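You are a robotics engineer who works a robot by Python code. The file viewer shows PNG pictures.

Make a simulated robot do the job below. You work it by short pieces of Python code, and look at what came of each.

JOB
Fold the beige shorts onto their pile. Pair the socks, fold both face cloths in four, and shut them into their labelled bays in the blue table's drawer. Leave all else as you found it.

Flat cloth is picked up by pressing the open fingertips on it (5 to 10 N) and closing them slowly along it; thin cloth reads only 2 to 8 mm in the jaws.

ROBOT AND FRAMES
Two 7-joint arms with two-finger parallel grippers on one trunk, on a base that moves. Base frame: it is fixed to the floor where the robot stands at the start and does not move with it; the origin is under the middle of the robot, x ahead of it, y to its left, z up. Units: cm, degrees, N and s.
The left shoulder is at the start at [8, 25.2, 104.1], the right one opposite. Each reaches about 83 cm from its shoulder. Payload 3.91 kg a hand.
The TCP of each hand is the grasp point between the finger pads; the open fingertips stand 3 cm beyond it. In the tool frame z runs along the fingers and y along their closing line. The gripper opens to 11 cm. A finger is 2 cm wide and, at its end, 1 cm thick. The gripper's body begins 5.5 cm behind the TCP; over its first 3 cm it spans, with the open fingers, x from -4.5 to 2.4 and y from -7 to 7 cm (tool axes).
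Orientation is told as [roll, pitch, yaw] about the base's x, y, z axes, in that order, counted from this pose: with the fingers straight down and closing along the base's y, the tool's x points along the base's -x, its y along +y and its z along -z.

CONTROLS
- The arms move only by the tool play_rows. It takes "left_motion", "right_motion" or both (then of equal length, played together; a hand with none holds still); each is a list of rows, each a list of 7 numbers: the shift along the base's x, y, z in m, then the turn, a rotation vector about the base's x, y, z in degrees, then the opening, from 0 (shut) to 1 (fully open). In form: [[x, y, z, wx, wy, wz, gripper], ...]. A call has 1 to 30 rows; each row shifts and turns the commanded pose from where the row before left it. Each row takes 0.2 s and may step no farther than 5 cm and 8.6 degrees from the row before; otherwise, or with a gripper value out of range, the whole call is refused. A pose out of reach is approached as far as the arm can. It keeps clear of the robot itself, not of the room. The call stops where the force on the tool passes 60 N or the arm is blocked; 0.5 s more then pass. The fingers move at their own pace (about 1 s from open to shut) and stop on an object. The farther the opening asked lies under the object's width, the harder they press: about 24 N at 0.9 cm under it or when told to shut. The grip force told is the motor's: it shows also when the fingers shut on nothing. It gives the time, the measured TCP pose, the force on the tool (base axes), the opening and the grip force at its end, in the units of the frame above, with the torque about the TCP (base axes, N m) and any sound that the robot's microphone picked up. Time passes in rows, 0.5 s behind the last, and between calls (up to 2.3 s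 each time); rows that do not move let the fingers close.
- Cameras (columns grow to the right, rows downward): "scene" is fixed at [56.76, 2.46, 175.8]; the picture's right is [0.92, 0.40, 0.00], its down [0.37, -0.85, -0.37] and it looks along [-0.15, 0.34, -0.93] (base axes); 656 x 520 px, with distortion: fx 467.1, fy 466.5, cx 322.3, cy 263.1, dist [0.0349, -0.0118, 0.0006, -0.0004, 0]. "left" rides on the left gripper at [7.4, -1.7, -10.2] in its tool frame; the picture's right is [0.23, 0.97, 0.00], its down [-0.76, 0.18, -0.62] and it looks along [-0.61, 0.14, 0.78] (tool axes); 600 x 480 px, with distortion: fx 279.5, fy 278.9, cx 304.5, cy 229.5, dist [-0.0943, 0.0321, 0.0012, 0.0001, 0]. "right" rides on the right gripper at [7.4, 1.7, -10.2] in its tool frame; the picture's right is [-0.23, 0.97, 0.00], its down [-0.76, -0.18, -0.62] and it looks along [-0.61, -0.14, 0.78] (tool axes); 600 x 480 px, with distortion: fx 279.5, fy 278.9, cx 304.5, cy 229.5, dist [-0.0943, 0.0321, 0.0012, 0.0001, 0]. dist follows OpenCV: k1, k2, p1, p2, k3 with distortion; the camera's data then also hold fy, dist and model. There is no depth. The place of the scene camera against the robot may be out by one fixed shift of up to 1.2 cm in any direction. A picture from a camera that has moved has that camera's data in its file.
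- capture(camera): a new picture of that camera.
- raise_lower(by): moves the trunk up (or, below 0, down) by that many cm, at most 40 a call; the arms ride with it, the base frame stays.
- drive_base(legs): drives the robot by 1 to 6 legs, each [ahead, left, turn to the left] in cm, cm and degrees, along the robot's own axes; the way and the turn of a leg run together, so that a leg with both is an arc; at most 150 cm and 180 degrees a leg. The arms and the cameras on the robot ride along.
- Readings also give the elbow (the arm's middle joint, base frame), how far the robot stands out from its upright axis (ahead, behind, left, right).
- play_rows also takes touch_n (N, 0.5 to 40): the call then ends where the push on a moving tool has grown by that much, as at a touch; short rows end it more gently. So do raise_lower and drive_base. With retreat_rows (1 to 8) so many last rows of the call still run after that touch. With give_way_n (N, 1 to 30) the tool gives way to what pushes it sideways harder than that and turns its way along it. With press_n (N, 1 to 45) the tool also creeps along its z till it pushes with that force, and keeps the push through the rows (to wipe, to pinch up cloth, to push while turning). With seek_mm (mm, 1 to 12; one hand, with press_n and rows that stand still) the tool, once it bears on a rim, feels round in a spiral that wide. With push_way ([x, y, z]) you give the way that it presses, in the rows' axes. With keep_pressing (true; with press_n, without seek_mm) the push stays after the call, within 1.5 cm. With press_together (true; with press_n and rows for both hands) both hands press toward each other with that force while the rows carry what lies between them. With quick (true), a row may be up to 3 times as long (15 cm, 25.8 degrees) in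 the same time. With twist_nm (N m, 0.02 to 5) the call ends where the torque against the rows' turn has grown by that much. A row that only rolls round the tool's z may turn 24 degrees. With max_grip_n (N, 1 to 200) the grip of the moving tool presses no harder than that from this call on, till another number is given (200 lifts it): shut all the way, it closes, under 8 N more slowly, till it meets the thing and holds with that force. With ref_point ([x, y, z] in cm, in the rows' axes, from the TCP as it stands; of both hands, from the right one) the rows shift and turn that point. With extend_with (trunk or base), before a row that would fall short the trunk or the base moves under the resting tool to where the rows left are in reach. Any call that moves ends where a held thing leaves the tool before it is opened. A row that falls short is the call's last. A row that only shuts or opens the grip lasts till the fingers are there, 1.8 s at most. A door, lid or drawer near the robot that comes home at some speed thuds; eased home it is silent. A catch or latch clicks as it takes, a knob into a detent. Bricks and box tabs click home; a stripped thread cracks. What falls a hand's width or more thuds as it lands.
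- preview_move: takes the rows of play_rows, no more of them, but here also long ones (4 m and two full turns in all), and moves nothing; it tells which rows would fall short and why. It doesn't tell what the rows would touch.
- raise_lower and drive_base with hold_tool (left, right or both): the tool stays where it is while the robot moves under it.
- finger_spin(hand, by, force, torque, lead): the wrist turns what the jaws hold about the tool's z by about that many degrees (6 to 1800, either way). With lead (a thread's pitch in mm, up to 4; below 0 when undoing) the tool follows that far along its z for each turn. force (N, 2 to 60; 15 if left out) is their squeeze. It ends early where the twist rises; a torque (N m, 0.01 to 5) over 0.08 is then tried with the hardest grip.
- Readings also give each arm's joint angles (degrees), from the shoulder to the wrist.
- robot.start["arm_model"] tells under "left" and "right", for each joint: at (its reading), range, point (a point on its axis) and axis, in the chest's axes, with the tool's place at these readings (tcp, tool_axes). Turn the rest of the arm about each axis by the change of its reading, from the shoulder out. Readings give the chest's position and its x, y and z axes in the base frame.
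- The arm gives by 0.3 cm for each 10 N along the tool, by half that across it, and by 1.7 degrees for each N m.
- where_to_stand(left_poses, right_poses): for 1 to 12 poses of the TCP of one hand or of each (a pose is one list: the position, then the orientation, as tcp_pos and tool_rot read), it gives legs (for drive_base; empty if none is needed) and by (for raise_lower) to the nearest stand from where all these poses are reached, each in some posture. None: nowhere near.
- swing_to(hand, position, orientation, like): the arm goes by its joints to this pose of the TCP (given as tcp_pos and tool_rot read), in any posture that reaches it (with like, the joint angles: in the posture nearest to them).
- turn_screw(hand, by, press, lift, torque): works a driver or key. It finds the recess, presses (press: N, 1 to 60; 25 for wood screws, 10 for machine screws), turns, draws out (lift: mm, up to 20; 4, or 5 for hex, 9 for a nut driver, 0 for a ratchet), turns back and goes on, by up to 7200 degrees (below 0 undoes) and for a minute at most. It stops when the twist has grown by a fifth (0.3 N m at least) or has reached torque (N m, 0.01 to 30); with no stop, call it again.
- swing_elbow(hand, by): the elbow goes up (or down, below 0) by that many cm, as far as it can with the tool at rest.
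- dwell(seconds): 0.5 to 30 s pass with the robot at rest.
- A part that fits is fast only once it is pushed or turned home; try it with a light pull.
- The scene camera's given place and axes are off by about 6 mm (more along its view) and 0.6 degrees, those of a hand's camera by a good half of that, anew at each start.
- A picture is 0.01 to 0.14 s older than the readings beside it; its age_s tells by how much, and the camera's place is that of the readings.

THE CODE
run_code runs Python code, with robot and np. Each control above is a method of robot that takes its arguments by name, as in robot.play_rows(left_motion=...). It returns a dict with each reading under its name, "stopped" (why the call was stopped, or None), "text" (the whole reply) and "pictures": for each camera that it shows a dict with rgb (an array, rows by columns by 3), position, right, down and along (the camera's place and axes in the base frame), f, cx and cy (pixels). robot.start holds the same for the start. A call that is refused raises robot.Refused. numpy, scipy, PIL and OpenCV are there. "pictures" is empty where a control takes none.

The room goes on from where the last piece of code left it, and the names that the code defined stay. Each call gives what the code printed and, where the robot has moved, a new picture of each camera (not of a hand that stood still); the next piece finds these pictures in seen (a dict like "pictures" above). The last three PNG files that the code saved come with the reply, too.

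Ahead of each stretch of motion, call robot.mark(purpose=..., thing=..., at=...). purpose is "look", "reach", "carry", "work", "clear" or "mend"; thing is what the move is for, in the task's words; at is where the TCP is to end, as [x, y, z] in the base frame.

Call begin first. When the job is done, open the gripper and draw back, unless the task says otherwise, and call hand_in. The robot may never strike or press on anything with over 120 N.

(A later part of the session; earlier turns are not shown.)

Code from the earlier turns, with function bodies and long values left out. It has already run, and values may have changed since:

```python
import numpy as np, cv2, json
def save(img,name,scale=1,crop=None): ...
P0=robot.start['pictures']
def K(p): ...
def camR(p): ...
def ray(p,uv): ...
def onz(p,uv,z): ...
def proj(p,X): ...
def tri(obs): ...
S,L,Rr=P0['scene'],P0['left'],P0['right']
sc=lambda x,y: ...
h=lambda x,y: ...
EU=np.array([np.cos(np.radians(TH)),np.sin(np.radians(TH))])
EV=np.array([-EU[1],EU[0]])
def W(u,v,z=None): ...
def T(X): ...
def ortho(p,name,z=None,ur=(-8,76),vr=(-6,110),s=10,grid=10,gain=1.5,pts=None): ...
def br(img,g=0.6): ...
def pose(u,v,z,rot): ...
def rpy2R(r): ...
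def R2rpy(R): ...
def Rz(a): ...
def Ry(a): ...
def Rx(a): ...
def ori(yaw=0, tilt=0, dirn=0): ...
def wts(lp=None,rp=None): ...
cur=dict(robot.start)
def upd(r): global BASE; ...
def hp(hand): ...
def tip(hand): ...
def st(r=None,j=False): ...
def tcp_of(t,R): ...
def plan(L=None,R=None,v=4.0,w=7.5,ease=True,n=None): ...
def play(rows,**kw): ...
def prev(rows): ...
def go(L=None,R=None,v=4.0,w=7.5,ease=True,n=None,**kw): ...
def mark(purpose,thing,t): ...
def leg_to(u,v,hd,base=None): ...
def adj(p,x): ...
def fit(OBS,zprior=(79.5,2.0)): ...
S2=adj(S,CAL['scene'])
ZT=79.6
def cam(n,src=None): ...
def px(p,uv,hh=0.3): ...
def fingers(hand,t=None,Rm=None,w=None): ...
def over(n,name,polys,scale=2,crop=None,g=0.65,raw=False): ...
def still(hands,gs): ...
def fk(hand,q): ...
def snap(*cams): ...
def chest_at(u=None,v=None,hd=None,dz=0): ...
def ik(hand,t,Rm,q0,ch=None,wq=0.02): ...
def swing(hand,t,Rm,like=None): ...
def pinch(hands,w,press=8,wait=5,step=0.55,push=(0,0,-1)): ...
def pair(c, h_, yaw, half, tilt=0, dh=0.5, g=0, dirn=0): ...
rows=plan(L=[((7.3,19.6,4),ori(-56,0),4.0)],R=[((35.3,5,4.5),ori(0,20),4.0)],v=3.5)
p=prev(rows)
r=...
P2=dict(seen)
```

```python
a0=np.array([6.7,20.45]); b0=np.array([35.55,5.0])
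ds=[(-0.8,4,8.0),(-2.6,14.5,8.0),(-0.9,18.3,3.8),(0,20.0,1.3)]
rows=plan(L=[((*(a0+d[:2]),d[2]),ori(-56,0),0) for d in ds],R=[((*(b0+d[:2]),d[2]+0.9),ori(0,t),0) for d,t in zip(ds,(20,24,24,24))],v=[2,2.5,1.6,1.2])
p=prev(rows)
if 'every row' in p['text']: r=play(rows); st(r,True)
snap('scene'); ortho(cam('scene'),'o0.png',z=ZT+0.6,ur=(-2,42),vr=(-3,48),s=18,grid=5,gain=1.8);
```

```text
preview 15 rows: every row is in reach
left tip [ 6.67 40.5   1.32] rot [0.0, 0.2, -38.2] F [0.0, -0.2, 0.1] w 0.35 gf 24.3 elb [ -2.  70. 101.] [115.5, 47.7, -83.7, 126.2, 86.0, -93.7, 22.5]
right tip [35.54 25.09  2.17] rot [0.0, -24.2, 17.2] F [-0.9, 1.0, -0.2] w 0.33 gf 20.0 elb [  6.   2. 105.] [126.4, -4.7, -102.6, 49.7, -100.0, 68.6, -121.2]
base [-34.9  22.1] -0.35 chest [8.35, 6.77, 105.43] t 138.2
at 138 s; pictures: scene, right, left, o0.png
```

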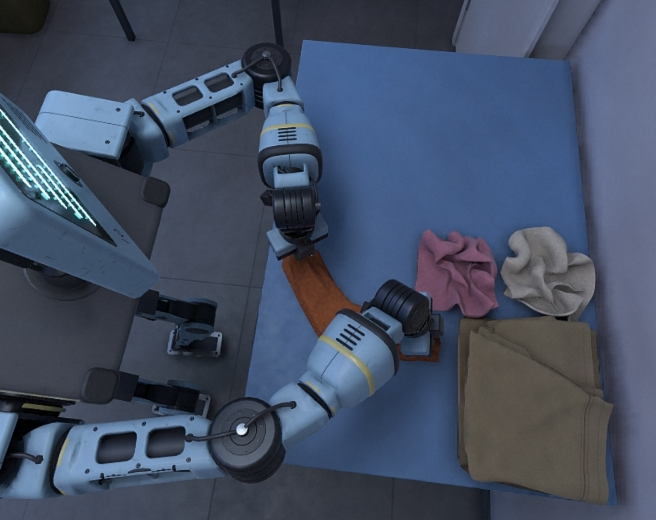

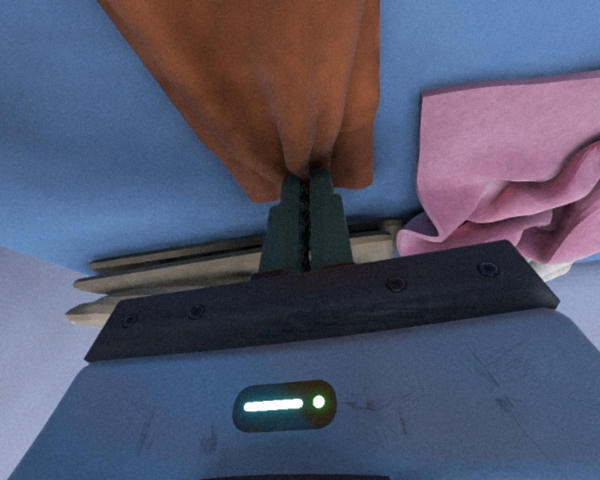

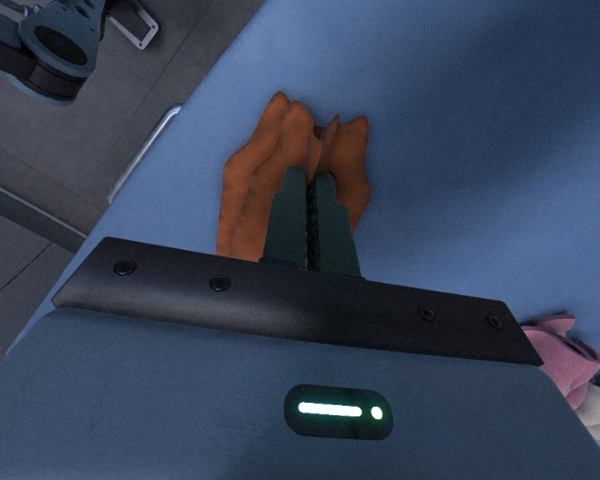

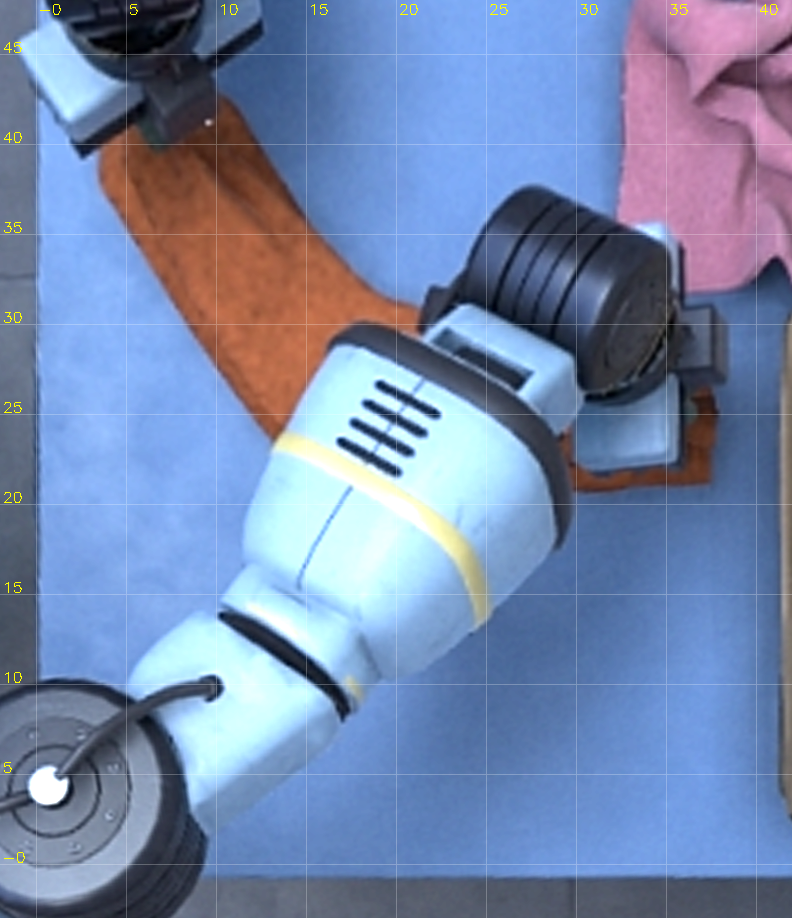

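```python
snap('left'); P3=dict(seen)
go(L=[((6.7,40.45,0.8),None)],R=[((35.55,25.0,1.7),None)],v=0.5)
mark('clear','socks',(30,22,10))
r=play(still(['left','right'],[2.0,4.2])); st(r)
go(L=[((6.5,40.5,5),None),((2,42,12),ori(-30,0))],R=[((35,25,6),None),((24,12,12),ori(0,20))],v=[2,3.5])
for X in (tri([(Rr,(463.7,50)),(P3['left'],(177,108))]),tri([(Rr,(378,101.2)),(P3['left'],(110,203)),(P2['left'],(236,27))])): print(T(X[0]).round(1),X[1])
snap('scene','left'); ortho(cam('scene'),'o0.png',z=ZT+0.6,ur=(-2,42),vr=(-3,48),s=18,grid=5,gain=1.8);
```

```text
left tip [ 6.68 40.45  0.81] rot [0.0, 0.2, -38.2] F [0.0, 0.0, 0.7] w 0.35 gf 24.0 elb [ -2.  70. 101.] 
right tip [35.55 24.98  1.67] rot [0.0, -24.2, 17.2] F [-1.3, 0.8, 1.5] w 0.33 gf 20.2 elb [  6.   2. 105.] 
base [-34.9  22.1] -0.35 chest [8.35, 6.76, 105.43] t 139.1
left tip [ 6.67 40.45  0.82] rot [0.0, 0.2, -38.3] F [0.0, 0.1, 0.3] w 4.25 gf 0.1 elb [ -2.  70. 101.] 
right tip [35.55 24.97  1.69] rot [0.0, -24.2, 17.2] F [-1.0, 0.9, 0.1] w 4.22 gf 0.0 elb [  6.   2. 105.] 
base [-34.9  22.1] -0.35 chest [8.36, 6.76, 105.43] t 144.7
left tip [ 2.05 42.01 11.99] rot [0.0, 0.1, -12.6] F [0.0, 0.1, 0.1] w 4.25 gf 0.0 elb [ -4.  72. 107.] 
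right tip [23.92 12.02 12.03] rot [0.1, -19.8, 17.8] F [-0.4, 1.0, 0.0] w 4.22 gf 0.0 elb [  3. -16. 114.] 
base [-34.9  22.1] -0.35 chest [8.32, 6.76, 105.61] t 147.0
[-1.  33.9 71.2] [0.56, 0.56]
[-1.1 20.8 71.2] [0.56, 0.36, 0.27]
at 147 s; pictures: scene, right, left, o0.png
```

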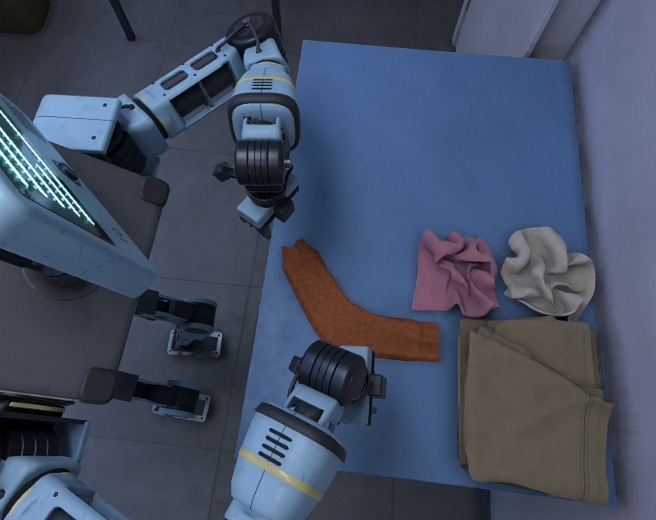

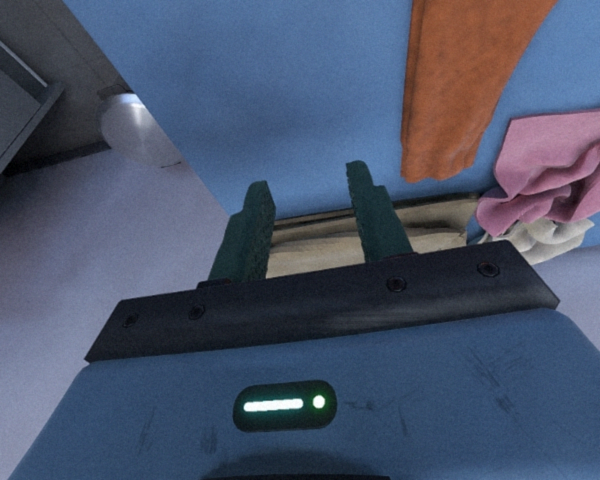

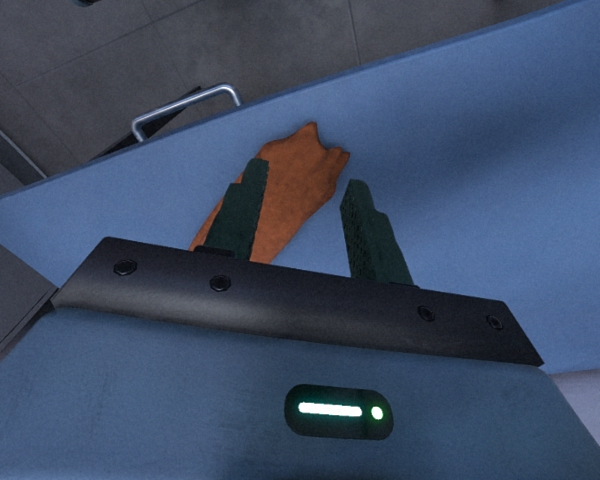

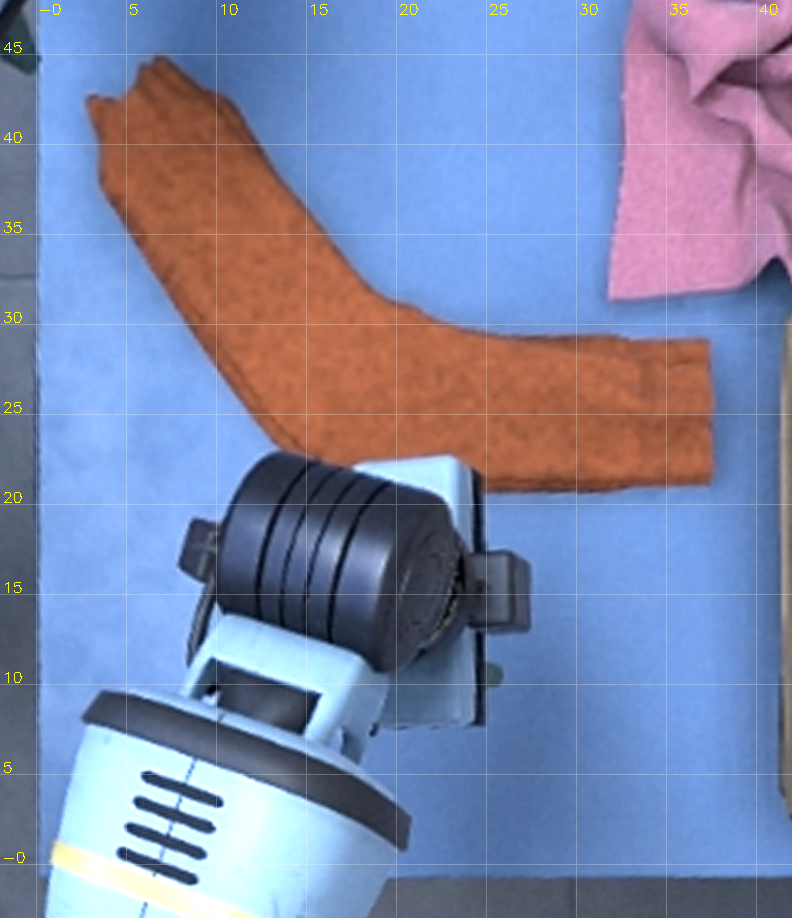

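```python
P4=dict(seen); save(br(P4['left']['rgb'],0.6),'l1.png',6,(100,60,280,170))
for X in (tri([(Rr,(463.7,50)),(P4['left'],(229,88.5)),(P3['left'],(177,108))]),tri([(Rr,(378,101.2)),(P4['left'],(136,123)),(P3['left'],(110,203)),(P2['left'],(236,27))])): print(T(X[0]).round(1),X[1])
print(cur['left_joint angles'],cur['right_joint angles'])
ch=chest_at(-28,73,-45)
for yaw in (-90,90):
    q=cur['right_joint angles']
    for t,Rm in (((-5,27,5),ori(yaw/2,40)),((-6,27.3,-6),ori(yaw,65)),((0.4,27.3,-9),ori(yaw,65)),((-15,27.3,-9),ori(yaw,65)),((-30,27.3,-9),ori(yaw,65))):
        o=ik('right',t,Rm,q,ch); q=o[0]; print(yaw,t,o)
for hd in ('left','right'):
    for yaw in (-118,62):
        print(hd,yaw,ik(hd,(17.3,25.8,1),ori(yaw,0),cur[hd+'_joint angles'],ch))
```

```text
[-1.2 34.  71.1] [0.72, 0.33, 0.4]
[-1.2 20.9 70.9] [0.75, 0.54, 0.18, 0.26]
[126.8, 51.5, -74.6, 133.6, 104.4, -101.5, 53.9] [141.0, 26.9, -99.9, 97.6, -93.2, 79.2, -109.3]
-90 (-5, 27, 5) (array([ 127.,   64., -101.,  133., -115.,   48., -101.]), 0.0, 0.0, array([-48.,  17., 105.]), array([-19.,  27., 101.]))
-90 (-6, 27.3, -6) (array([  47.,   63.,  -47.,  127., -153.,   20.,  -64.]), 0.0, 0.2, array([-56.,  25.,  89.]), array([-26.,  27.,  83.]))
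-90 (0.4, 27.3, -9) (array([  55.,   51.,  -53.,  116., -152.,   23.,  -69.]), 0.0, 0.0, array([-50.,  25.,  84.]), array([-20.,  27.,  80.]))
-90 (-15, 27.3, -9) (array([  13.,   71.,  -24.,  128., -153.,    5.,  -71.]), 0.0, 0.1, array([-63.,  29.,  92.]), array([-35.,  27.,  80.]))
-90 (-30, 27.3, -9) (array([  16.,  102.,  -58.,  126., -115.,  -41., -106.]), 0.0, 0.1, array([-61.,  24., 108.]), array([-50.,  27.,  80.]))
90 (-5, 27, 5) (array([ 163.,   52., -143.,  134., -122.,   27., -172.]), 0.1, 0.3, array([-45.,  19., 117.]), array([-19.,  27., 101.]))
90 (-6, 27.3, -6) (array([ 147.,   46., -147.,  130., -164.,   29., -172.]), 3.4, 25.9, array([-39.,  17., 112.]), array([-19.,  28.,  92.]))
90 (0.4, 27.3, -9) (array([ 136.,   37., -139.,  118., -164.,   28., -172.]), 2.8, 24.5, array([-34.,  17., 108.]), array([-13.,  28.,  88.]))
90 (-15, 27.3, -9) (array([ 141.,   54., -147.,  137., -164.,   40., -172.]), 5.9, 34.5, array([-44.,  17., 109.]), array([-24.,  31.,  90.]))
90 (-30, 27.3, -9) (array([ 133.,   67., -147.,  144., -164.,   55., -172.]), 11.2, 50.3, array([-51.,  18., 105.]), array([-30.,  33.,  88.]))
left -118 (array([121., -10., -90.,  31.,  88., -88., -32.]), 0.1, 0.2, array([ 12.,  56., 103.]), array([ 17.,  26., 103.]))
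left 62 (array([121., -11., -89.,  30.,  88., -89., 147.]), 0.0, 0.1, array([ 12.,  56., 103.]), array([ 17.,  26., 103.]))
right -118 (array([124.,  -3., -98.,  40., -83.,  85., -64.]), 0.0, 0.1, array([-13.,  30., 105.]), array([ 17.,  26., 103.]))
right 62 (array([ 154.,   -3., -147.,   93., -100.,   24., -172.]), 4.5, 34.3, array([-17.,  31., 119.]), array([ 5., 33., 98.]))
at 147 s; pictures: l1.png
```

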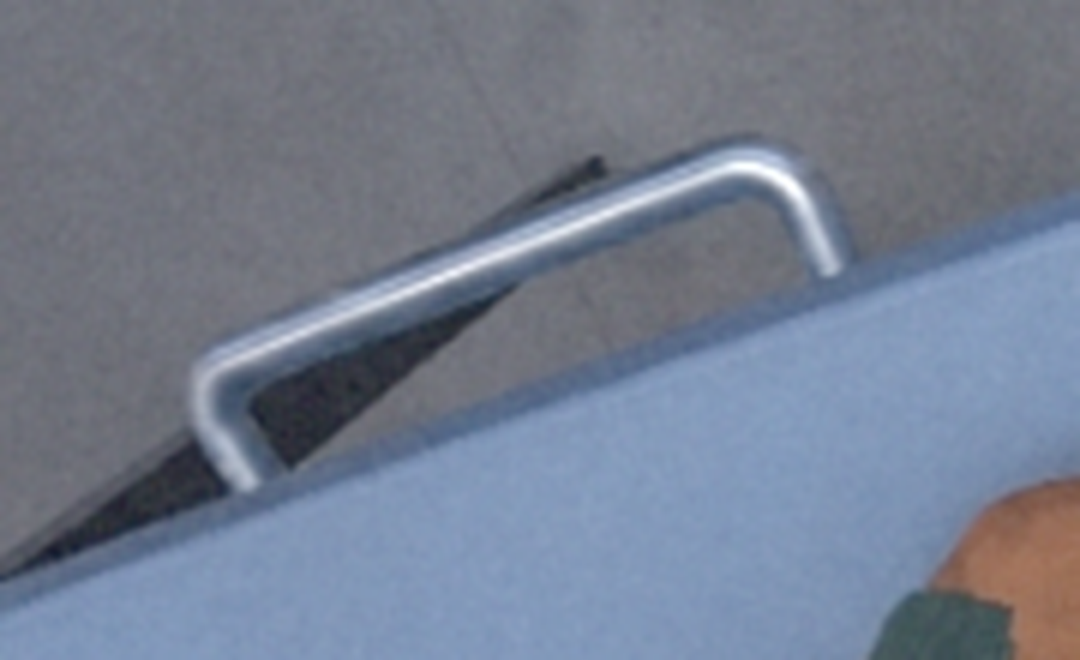

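```python
ch=chest_at(-29,74,-68)
for yaw in (-90,90):
    q=cur['right_joint angles']
    for t,Rm in (((-17,14,12),ori(-68,20,-68)),((-10,25,0),ori(-80,45)),((-5,27.3,-6.5),ori(yaw,65)),((0.4,27.3,-9),ori(yaw,65)),((-15,27.3,-9),ori(yaw,65)),((-32,27.3,-9),ori(yaw,65))):
        o=ik('right',t,Rm,q,ch); q=o[0]; print(yaw,t,o)
q=cur['left_joint angles']
for t,Rm in (((17.3,25.8,1),ori(-118,0)),((17.3,25.8,22),ori(-110,20,-100)),((-10,14,8),ori(-90,20,-90)),((-22,14,-10),ori(-90,20,0)),((-22,27,-10),ori(-90,20,0)),((-22,40,-10),ori(-90,20,0))):
    o=ik('left',t,Rm,q,ch); q=o[0]; print(t,o)
```

```text
-90 (-17, 14, 12) (array([ 141.,   28., -100.,   96.,  -93.,   79., -112.]), 0.0, 0.0, array([-50.,  25., 113.]), array([-20.,  21., 112.]))
-90 (-10, 25, 0) (array([ 112.,   39.,  -93.,  111., -108.,   39.,  -91.]), 0.0, 0.0, array([-56.,  25.,  99.]), array([-26.,  25.,  95.]))
-90 (-5, 27.3, -6.5) (array([  87.,   34.,  -83.,  103., -126.,   19.,  -86.]), 0.0, 0.0, array([-55.,  29.,  87.]), array([-25.,  27.,  82.]))
-90 (0.4, 27.3, -9) (array([  87.,   24.,  -84.,   92., -126.,   17.,  -87.]), 0.0, 0.0, array([-50.,  29.,  86.]), array([-20.,  27.,  80.]))
-90 (-15, 27.3, -9) (array([  90.,   50.,  -95.,  111., -122.,    6.,  -90.]), 0.0, 0.0, array([-63.,  30.,  91.]), array([-35.,  27.,  80.]))
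-90 (-32, 27.3, -9) (array([ 118.,   71., -134.,  117., -150.,  -18.,  -65.]), 0.0, 0.1, array([-73.,  34., 101.]), array([-52.,  27.,  80.]))
90 (-17, 14, 12) (array([ 141.,   28., -100.,   96.,  -93.,   79., -112.]), 0.0, 0.0, array([-50.,  25., 113.]), array([-20.,  21., 112.]))
90 (-10, 25, 0) (array([ 112.,   39.,  -93.,  111., -108.,   39.,  -91.]), 0.0, 0.0, array([-56.,  25.,  99.]), array([-26.,  25.,  95.]))
90 (-5, 27.3, -6.5) (array([ 135.,   15., -134.,  104., -164.,   12., -172.]), 2.2, 20.9, array([-43.,  25., 109.]), array([-20.,  28.,  89.]))
90 (0.4, 27.3, -9) (array([ 130.,    7., -132.,   92., -164.,   10., -172.]), 1.9, 19.5, array([-38.,  26., 106.]), array([-15.,  28.,  86.]))
90 (-15, 27.3, -9) (array([ 139.,   24., -141.,  114., -164.,   12., -172.]), 3.3, 28.4, array([-49.,  24., 111.]), array([-28.,  27.,  89.]))
90 (-32, 27.3, -9) (array([ 142.,   49., -147.,  125., -164.,   12., -172.]), 7.7, 40.6, array([-63.,  27., 109.]), array([-40.,  28.,  88.]))
(17.3, 25.8, 1) (array([119.,  36., -87.,  76.,  87., -90., -10.]), 0.0, 0.0, array([ 24.,  56., 103.]), array([ 17.,  26., 103.]))
(17.3, 25.8, 22) (array([134.,  44., -75.,  85.,  93., -93.,   1.]), 0.0, 0.0, array([ 26.,  61., 110.]), array([ 19.,  33., 122.]))
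(-10, 14, 8) (array([124.,   5., -84.,  72.,  75., -82.,  46.]), 0.0, 0.0, array([ 10.,  45., 105.]), array([-10.,  22., 108.]))
(-22, 14, -10) (array([106., -23., -90.,  41.,  59., -85.,  43.]), 3.8, 11.1, array([-7., 44., 96.]), array([-25.,  20.,  91.]))
(-22, 27, -10) (array([ 103.,  -19.,  -92.,   63.,   61., -103.,   60.]), 0.0, 0.0, array([-4., 45., 94.]), array([-30.,  27.,  90.]))
(-22, 40, -10) (array([ 105.,  -10., -101.,   96.,   70., -105.,   86.]), 0.0, 0.0, array([ 1., 45., 94.]), array([-30.,  40.,  90.]))
at 147 s; pictures: none, as the robot has not moved
```

```python
mark('reach','drawer',(0.4,27.4,-12))
r=upd(robot.drive_base(legs=[leg_to(-30,74,-68)])); st(r)
rows=plan(R=[((-13,22,1),ori(-82,48),5),((-5.5,27.4,-6.6),ori(-90,67),5)],v=3.5)
p=prev(rows)
if 'every row' in p['text']: r=play(rows); st(r,True)
snap('right','left'); P5=dict(seen)
bar=[[W(-1.1,20.9,71),W(-1.1,33.9,71)]]
over('right','r1.png',[fingers('right'),fingers('right',(0.3,27.4,-9.2)),bar],2)
```

```text
left tip [ 1.44 47.15 11.98] rot [0.0, 0.1, -79.9] F [0.1, 0.2, 0.2] w 4.25 gf 0.2 elb [ 26.  64. 107.] 
right tip [-17.72  15.24  12.05] rot [0.0, -19.8, -49.4] F [0.5, 0.6, -0.3] w 4.22 gf 0.0 elb [-51.  24. 114.] 
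base [-31.2  73.2] -67.25 chest [-5.53, 50.19, 105.62] t 151.5
preview 12 rows: every row is in reach
left tip [ 1.41 47.09 11.97] rot [0.0, 0.1, -79.9] F [0.0, -0.1, 0.1] w 4.25 gf 0.0 elb [ 26.  64. 107.] [126.6, 51.6, -74.8, 133.6, 104.2, -101.5, 53.7]
right tip [-5.53 27.36 -6.65] rot [67.0, 0.0, -72.4] F [-1.8, 0.4, 0.5] w 4.83 gf 0.1 elb [-56.  28.  87.] [86.2, 32.0, -83.9, 101.6, -132.1, 16.1, -80.6]
base [-31.3  73.1] -67.25 chest [-5.51, 50.15, 105.73] t 154.8
at 155 s; pictures: scene, right, left, r1.png
```

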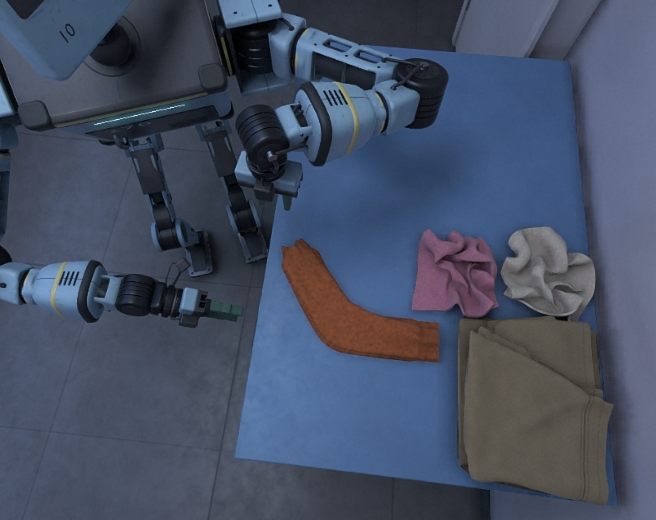

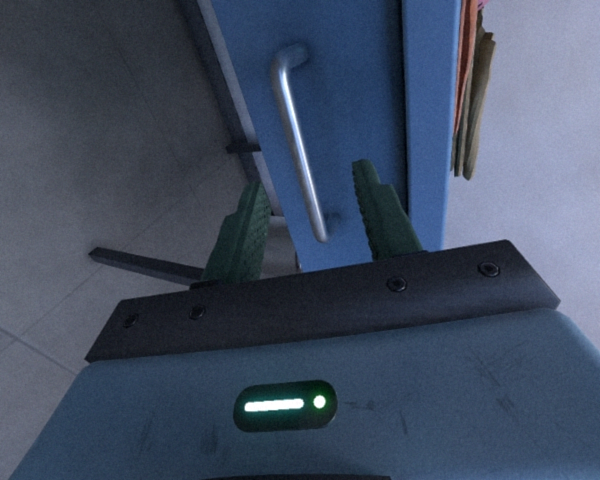

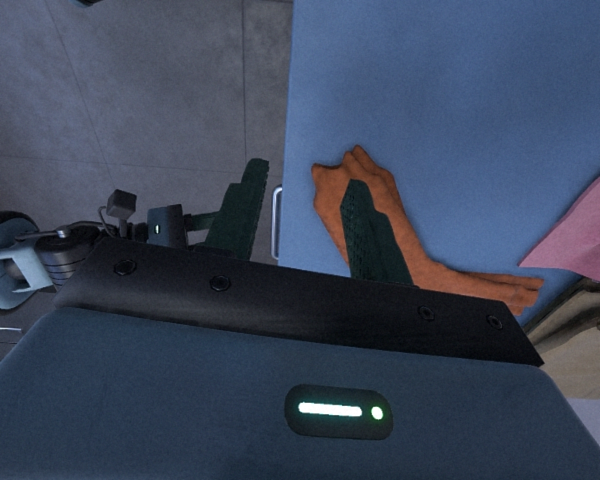

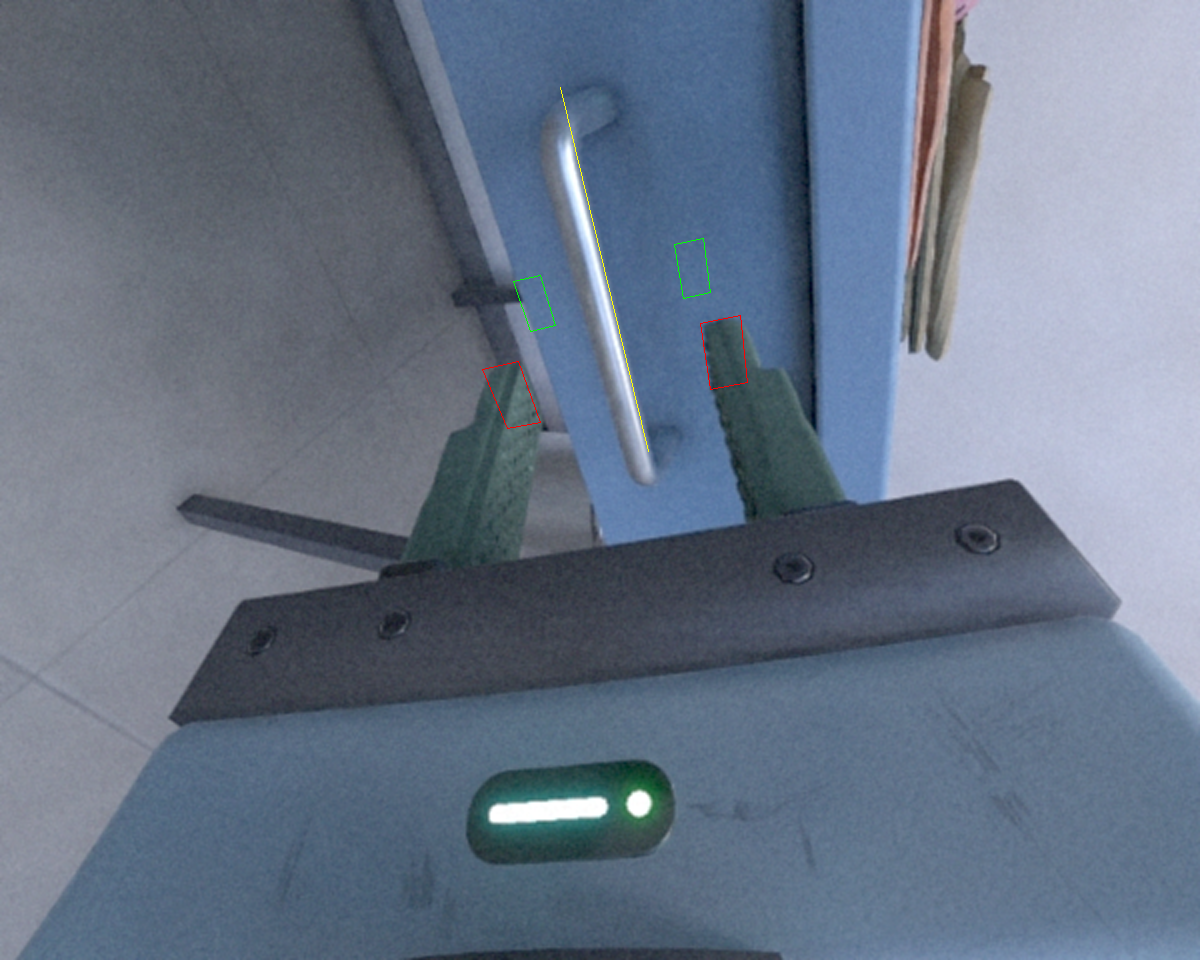

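```python
pr,pl=P5['right'],P5['left']
def onu(p,uv,u):
    o,d=ray(p,uv); o=T(o); d=np.array([d[:2]@EU,d[:2]@EV,d[2]]); return (o+d*(u-o[0])/d[0]).round(2)
for u in (-0.8,-1.2,-1.6):
    print(u,onu(pr,h(565,180),u),onu(pr,h(597,300),u),onu(pr,h(640,460),u))
print('left view',[T(onz(pl,(274.5,220),z)).round(2) for z in (70.5,71)])
for u in (2,2.5,3): print('feet',u,onu(pr,h(603,108),u),onu(pr,h(668,440),u),'bottom edge',onu(pr,h(510,270),u),'top gap',onu(pr,h(810,250),u))
print('table edge',onu(pr,h(815,250),0.2),onu(pr,h(903,250),0.2))
```

```text
-0.8 [-0.8  31.42 70.24] [-0.8  27.39 70.27] [-0.8  20.12 70.36]
-1.2 [-1.2  31.5  70.47] [-1.2  27.57 70.5 ] [-1.2  20.48 70.59]
-1.6 [-1.6  31.58 70.7 ] [-1.6  27.75 70.73] [-1.6  20.84 70.82]
left view [array([-1.32, 28.86, 70.5 ]), array([-1.29, 29.24, 71.  ])]
feet 2 [ 2.   32.87 70.7 ] [ 2.  19.  70.5] bottom edge [ 2.   27.69 64.96] top gap [ 2.  27.6 77. ]
feet 2.5 [ 2.5  32.82 70.47] [ 2.5  18.59 70.26] bottom edge [ 2.5  27.51 64.58] top gap [ 2.5  27.41 76.93]
feet 3 [ 3.   32.77 70.24] [ 3.   18.17 70.02] bottom edge [ 3.   27.32 64.2 ] top gap [ 3.   27.22 76.87]
table edge [ 0.2  28.26 77.38] [ 0.2  28.12 79.79]
at 155 s; pictures: none, as the robot has not moved
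```

```python
go(R=[((-2.5,26.4,-8.5),None,3.8),((0.3,26.3,-9.75),None,3.5)],v=1.6)
r=play(still(['right'],[0,0])); st(r)
mark('work','drawer',(-28,26.3,-12))
t0=tip('right')
rows=plan(R=[((t0[0]-3,t0[1],t0[2]),None,0),((t0[0]-20,t0[1],t0[2]),None,0)],v=[0.7,1.8])
p=prev(rows)
if 'every row' in p['text']: r=play(rows,give_way_n=8); st(r,True)
```

```text
left tip [ 1.41 47.09 11.97] rot [0.0, 0.1, -79.9] F [0.3, 0.1, 0.3] w 4.25 gf 0.1 elb [ 26.  64. 106.] 
right tip [ 0.27 26.34 -9.79] rot [67.0, 0.0, -72.4] F [-2.3, 0.3, 0.1] w 3.6 gf 0.0 elb [-50.  28.  86.] 
base [-31.3  73.1] -67.25 chest [-5.47, 50.07, 105.15] t 156.5
left tip [ 1.43 47.09 11.97] rot [0.0, 0.1, -79.8] F [0.2, 0.0, 0.2] w 4.25 gf 0.1 elb [ 26.  64. 106.] 
right tip [ 0.32 26.35 -9.74] rot [67.1, 0.0, -72.3] F [-1.4, 0.9, 1.3] w 1.18 gf 23.4 elb [-50.  28.  86.] 
base [-31.3  73.1] -67.25 chest [-5.46, 50.08, 105.15] t 157.2
preview 16 rows: every row is in reach
left tip [ 1.46 47.1  11.96] rot [0.0, 0.1, -79.8] F [0.2, 0.0, 0.2] w 4.25 gf 0.0 elb [ 26.  64. 106.] [127.5, 51.4, -74.2, 133.5, 105.2, -102.0, 53.9]
right tip [-19.36  26.39  -9.71] rot [67.5, -0.2, -72.2] F [3.8, 2.5, 1.7] w 1.18 gf 23.9 elb [-67.  29.  93.] [95.3, 52.9, -103.2, 111.1, -123.9, -2.8, -87.7]
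base [-31.3  73.1] -67.25 chest [-5.43, 50.1, 105.15] t 160.8
at 161 s; pictures: scene, right
```

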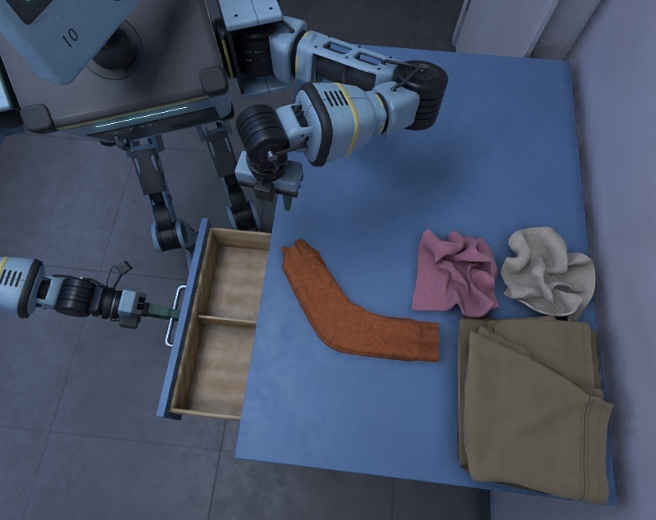

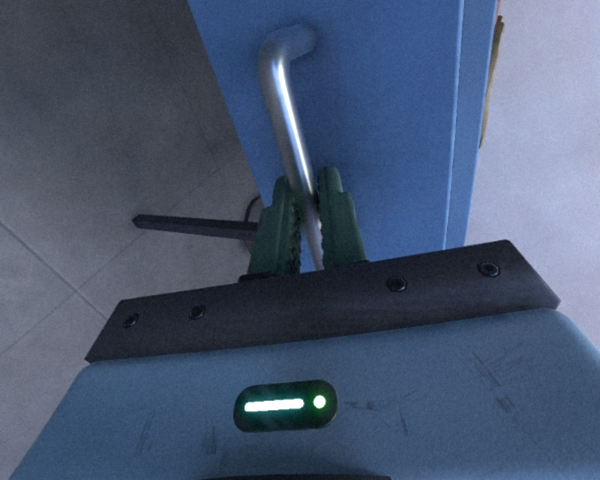

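```python
t0=tip('right')
rows=plan(R=[((-34,t0[1],t0[2]),None,0)],v=1.0)
p=prev(rows)
r=play(rows,give_way_n=8,touch_n=9); st(r,True)
snap('scene','left'); save(br(seen['scene']['rgb'],0.6),'s1.png',5,(80,195,300,440))
```

```text
preview 17 rows: every row is in reach
left tip [ 1.47 47.1  11.96] rot [0.0, 0.1, -79.8] F [0.0, 0.0, 0.2] w 4.25 gf 0.1 elb [ 26.  64. 106.] [127.5, 51.4, -74.1, 133.5, 105.2, -102.0, 53.9]
right tip [-33.98  26.4   -9.72] rot [67.2, -0.3, -72.0] F [5.2, 4.2, 0.1] w 1.18 gf 23.8 elb [-75.  32. 101.] [118.5, 70.3, -136.3, 114.8, -144.6, -22.8, -70.9]
base [-31.3  73.1] -67.25 chest [-5.42, 50.11, 105.15] t 167.2
at 167 s; pictures: scene, right, s1.png
```

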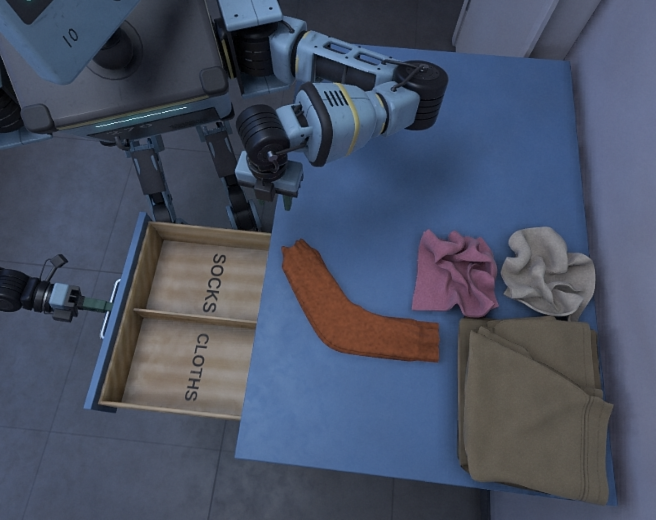

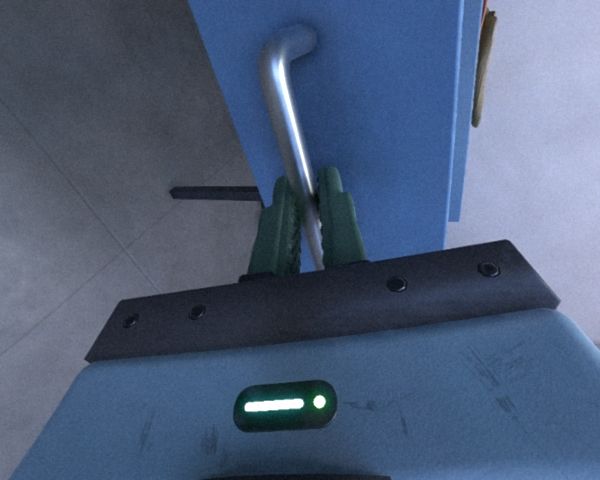

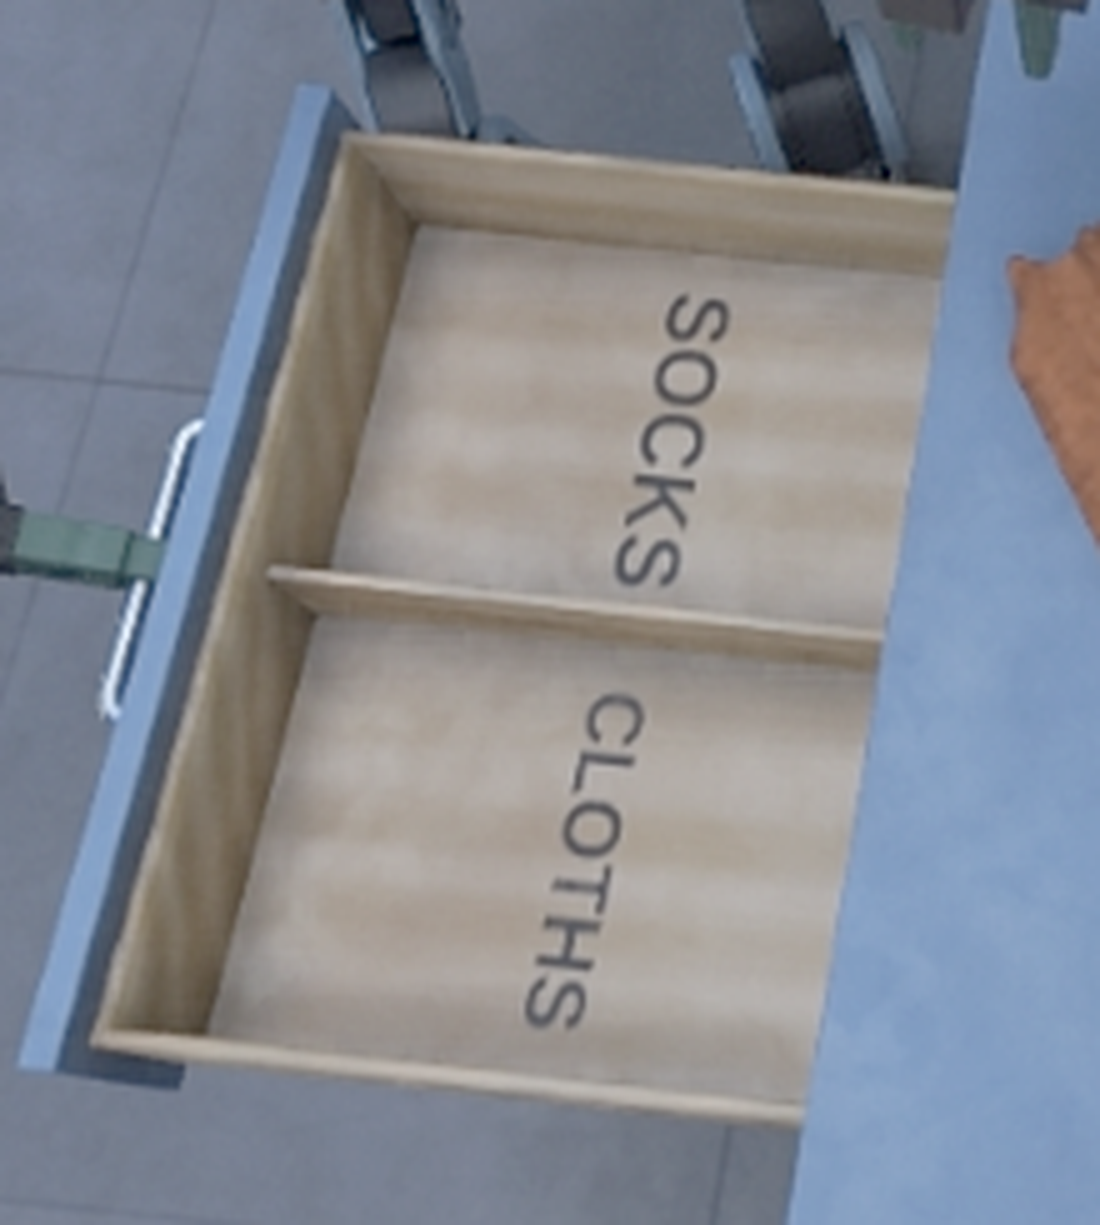

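```python
SD=cam('scene'); z5=lambda x,y:(80+x/5-0.4,195+y/5-0.4)
for n,uv in dict(frontTopL=z5(330,88),frontTopR=z5(55,1068),frontBotR=z5(182,1088)).items(): print(n,onu(SD,uv,-30.3),T(onz(SD,uv,77)).round(1))
for n,uv in dict(wallTopL=z5(352,140),floorL=z5(418,224),divTop=z5(270,573),divBot=z5(316,616),floorR=z5(207,1033),wallTopR=z5(108,1028)).items(): print(n,onu(SD,uv,-29.4),onu(SD,uv,-29.0))
for hd in ('left','right'): print(cur[hd+'_joint angles'])
ch=chest_at(); q=cur['left_joint angles']
for t,Rm in (((17.0,25.8,1),ori(-118,0)),((17,25.8,22),ori(-104,14,76)),((-5,37,8),ori(-90,25,90)),((-5,37,8),ori(-90,25,-90)),((-22,37,-11),ori(-90,20,0))):
    o=ik('left',t,Rm,q,ch); q=o[0]; print(t,o)
```

```text
frontTopL [-30.3   49.01  76.76] [-30.2  48.9  77. ]
frontTopR [-30.3    5.11  76.59] [-30.1   5.1  77. ]
frontBotR [-30.3    5.08  64.26] [-25.    4.9  77. ]
wallTopL [-29.4   47.22  75.11] [-29.    46.83  75.98]
floorL [-29.4   47.25  65.35] [-29.    46.86  66.32]
divTop [-29.4   27.05  71.53] [-29.    26.84  72.44]
divBot [-29.4   26.63  65.4 ] [-29.    26.42  66.36]
floorR [-29.4    7.46  65.32] [-29.     7.42  66.28]
wallTopR [-29.4    6.87  74.99] [-29.     6.84  75.86]
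[127.5, 51.4, -74.1, 133.5, 105.2, -102.0, 53.9]
[118.5, 70.3, -136.3, 114.8, -144.6, -22.8, -70.9]
(17.0, 25.8, 1) (array([120.,  37., -86.,  75.,  87., -91., -13.]), 0.0, 0.0, array([ 22.,  56., 102.]), array([ 17.,  26., 103.]))
(17, 25.8, 22) (array([ 149.,   17., -111.,   43.,  112., -112.,  -14.]), 0.0, 0.1, array([ 13.,  51., 117.]), array([ 16.,  21., 123.]))
(-5, 37, 8) (array([ 147.,   18., -116.,   94.,  130.,  -90.,   42.]), 0.0, 0.0, array([ 14.,  51., 116.]), array([ -5.,  28., 108.]))
(-5, 37, 8) (array([ 147.,   39., -107.,  136.,   77.,  -69.,   78.]), 0.0, 0.1, array([ 22.,  59., 114.]), array([ -5.,  46., 108.]))
(-22, 37, -11) (array([ 121.,  -13., -114.,   94.,   84.,  -87.,   85.]), 0.0, 0.0, array([ -2.,  43., 101.]), array([-30.,  37.,  89.]))
at 167 s; pictures: none, as the robot has not moved
```

```python
mark('clear','drawer',(-43,24,12))
r=play(still(['right'],[3.5]))
mark('reach','socks',(16.9,26.4,0.6))
rows=plan(L=[((6,40,10),ori(-104,0),5),((12,32,8),ori(-112,0),6),((16.9,26.4,4),ori(-118,0),6)],
          R=[((-38.5,26.3,-7.9),ori(-90,64),3.5),((-42,25,0),ori(-82,38),4),((-43,24,12),ori(-67,0),5)],v=[2,3.5,3.5])
p=prev(rows)
if 'every row' in p['text']: r=play(rows); st(r,True)
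snap('left')
over('left','l1.png',[fingers('left'),fingers('left',(16.9,26.4,0.6))],2,(0,0,600,320))
```

```text
preview 15 rows: right hand would fall short: row 6, 7, 8, 9, 10, 11, 12, 13, 14, 15 (row 6: joint 3, 5 at its end (1 is at the shoulder); short by 2.0 cm and 7.0 degrees; another posture of the arm reaches the last pose; with extend_with the robot looks for a place from which the rows are in reach)
at 168 s; pictures: scene, right, l1.png
```

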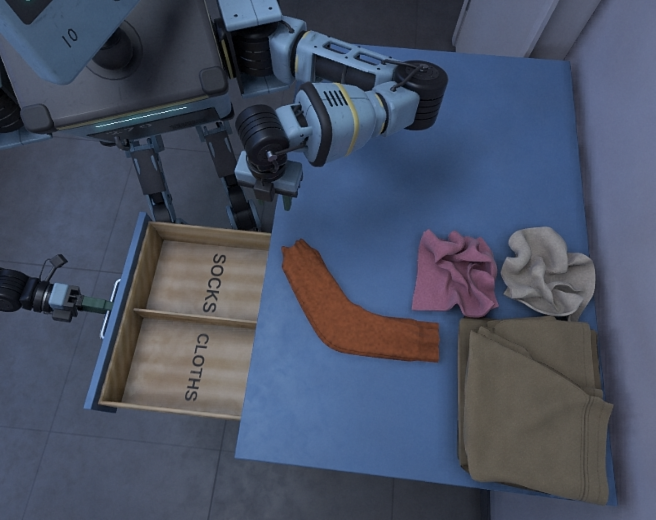

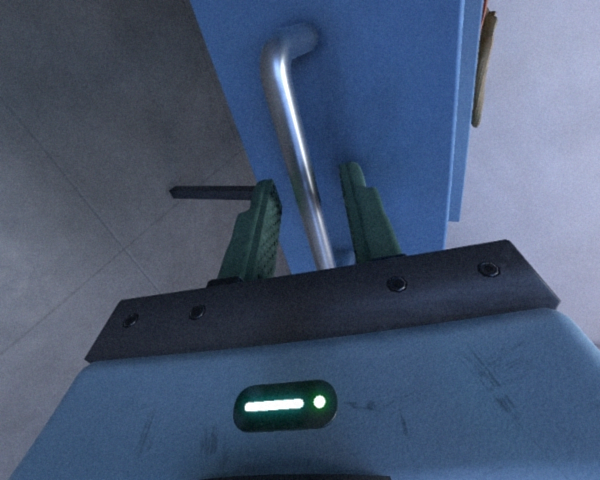

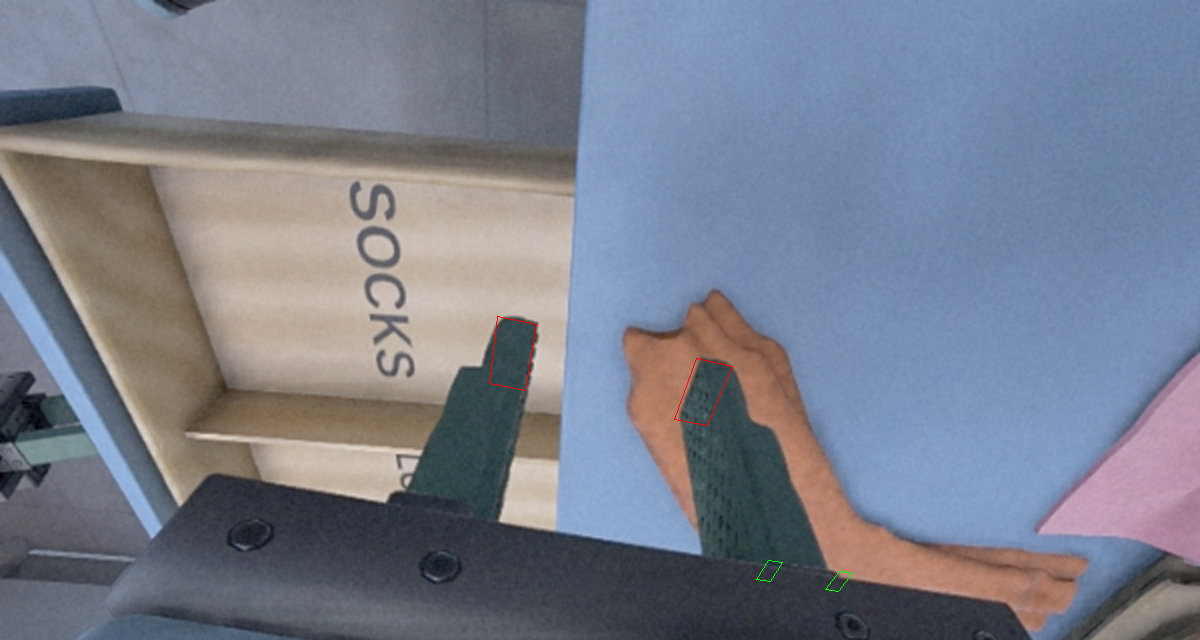

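```python
Lw=[((5,42,11),ori(-102,0),5),((8,37,10),ori(-107,0),6),((13,31,7.5),ori(-113,0),6),((16.9,26.4,4),ori(-118,0),6)]
cands=[[((-38.5,26.3,-7.9),ori(-90,67),3.5),((-38,22,0),ori(-90,65),4),((-33,17,8),ori(-85,50,-15),4),((-38,17,13),ori(-67,5,-67),5)],
[((-38.5,26.3,-7.9),ori(-90,67),3.5),((-38,22,0),ori(-90,62,-10),4),((-38,18,7),ori(-80,45,-45),4),((-40,20,13),ori(-67,15,-67),5)],
[((-38.5,26.3,-7.9),ori(-90,67),3.5),((-36,24,1),ori(-90,67),4),((-24,20,8),ori(-90,55),4),((-36,16,13),ori(-67,10,-40),5)]]
for c_ in cands:
    rows=plan(L=Lw,R=c_,v=[2,3.5,3.5,3.5]); p=prev(rows)
    if 'every row' in p['text']:
        r=play(rows); st(r,True); break
snap('left')
over('left','l1.png',[fingers('left'),fingers('left',(16.9,26.4,0.6))],2,(0,0,600,320))
```

```text
preview 18 rows: right hand would fall short: row 5, 6, 7, 8, 9, 10, 11, 12, 13, 14, 15, 16, 17, 18 (row 5: joint 3, 5 at its end (1 is at the shoulder); short by 1.1 cm and 1.0 degrees; another posture of the arm reaches the last pose; with extend_with the robot looks for a place from which the rows are in reach)
preview 18 rows: right hand would fall short: row 5, 6, 7, 8, 9, 10, 11, 12, 13, 14, 15, 16, 17, 18 (row 5: joint 3, 5 at its end (1 is at the shoulder); short by 1.0 cm and 1.0 degrees; another posture of the arm reaches the last pose; with extend_with the robot looks for a place from which the rows are in reach)
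preview 19 rows: right hand would fall short: row 5, 6, 7, 12, 13, 14, 15, 16, 17, 18, 19 (row 5: joint 3, 5 at its end (1 is at the shoulder); short by 1.6 cm and 0.0 degrees; another posture of the arm reaches the last pose; with extend_with the robot looks for a place from which the rows are in reach)
at 168 s; pictures: scene, l1.png
```

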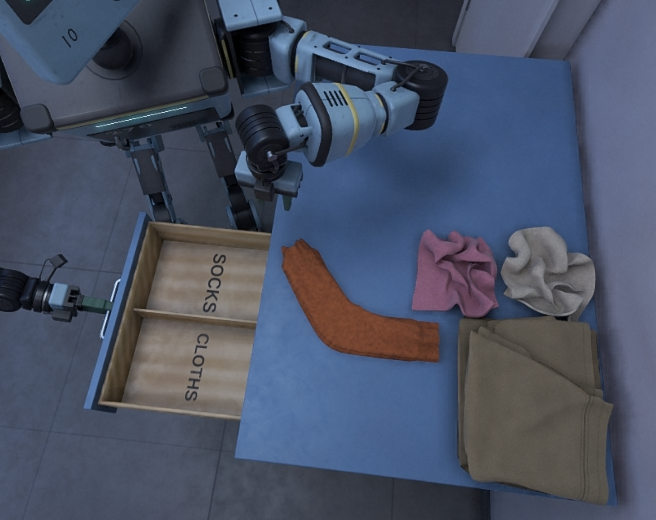

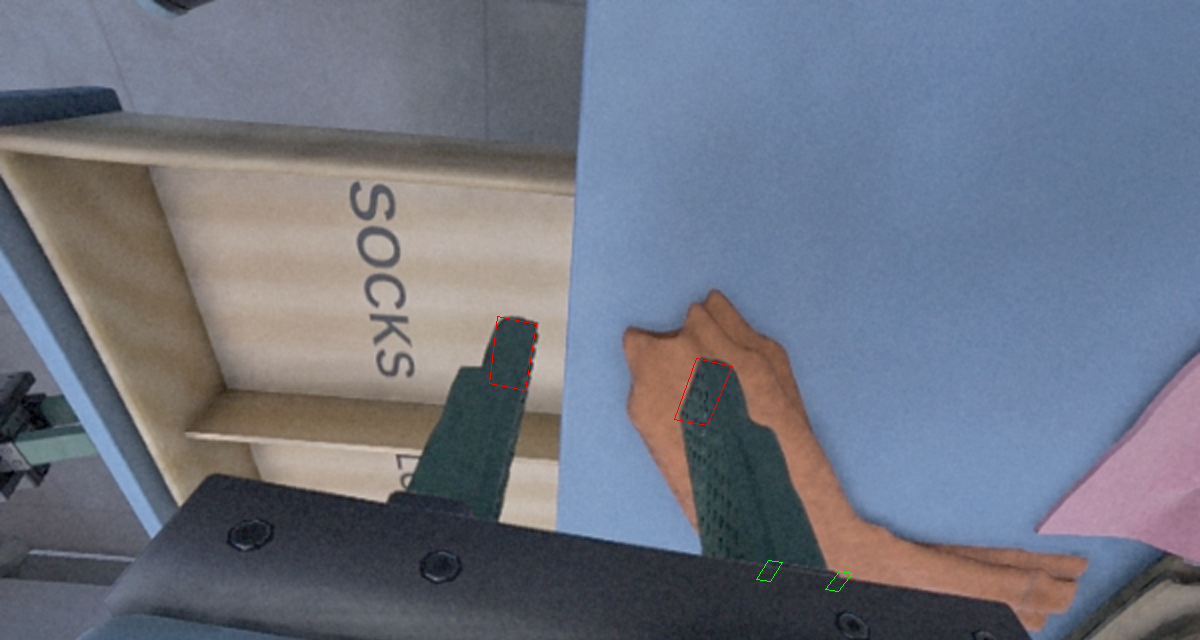

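```python
rows=plan(L=[((10,35,9),ori(-109,0),5),((16.9,26.4,4),ori(-118,0),6)],R=[((-38.5,26.3,-7.9),ori(-90,67),3.5),((-42,26.3,-6.8),ori(-90,65),3.5)],v=3.5)
p=prev(rows)
if 'every row' in p['text']:
    r=play(rows); st(r,True)
    o=ik('right',(-44,22,13),ori(-67,0),[135,35,-95,100,-90,85,-100]); print(o)
    c,C=chest_at(); qa=np.array(cur['right_joint angles']); qb=o[0]; path=[]
    for s_ in np.linspace(0,1,9):
        P,Rm=fk('right',qa+(qb-qa)*s_); path.append((T(C@(P[-1]+3*Rm[:,2])+c)-[0,0,ZT]).round(0))
    print(path)
    if all(q[0]<-38.5 or q[2]>2 for q in path):
        mark('clear','drawer',(-44,22,13)); swing('right',(-44,22,13),ori(-67,0),qb)
snap('left')
over('left','l1.png',[fingers('left'),fingers('left',(16.9,26.4,0.6))],2,(0,0,600,320))
```

```text
preview 10 rows: right hand would fall short: row 7, 8, 9, 10 (row 7: joint 3, 5 at its end (1 is at the shoulder); short by 0.8 cm and 1.0 degrees; another posture of the arm reaches the last pose; with extend_with the robot looks for a place from which the rows are in reach)
at 168 s; pictures: scene, l1.png
```

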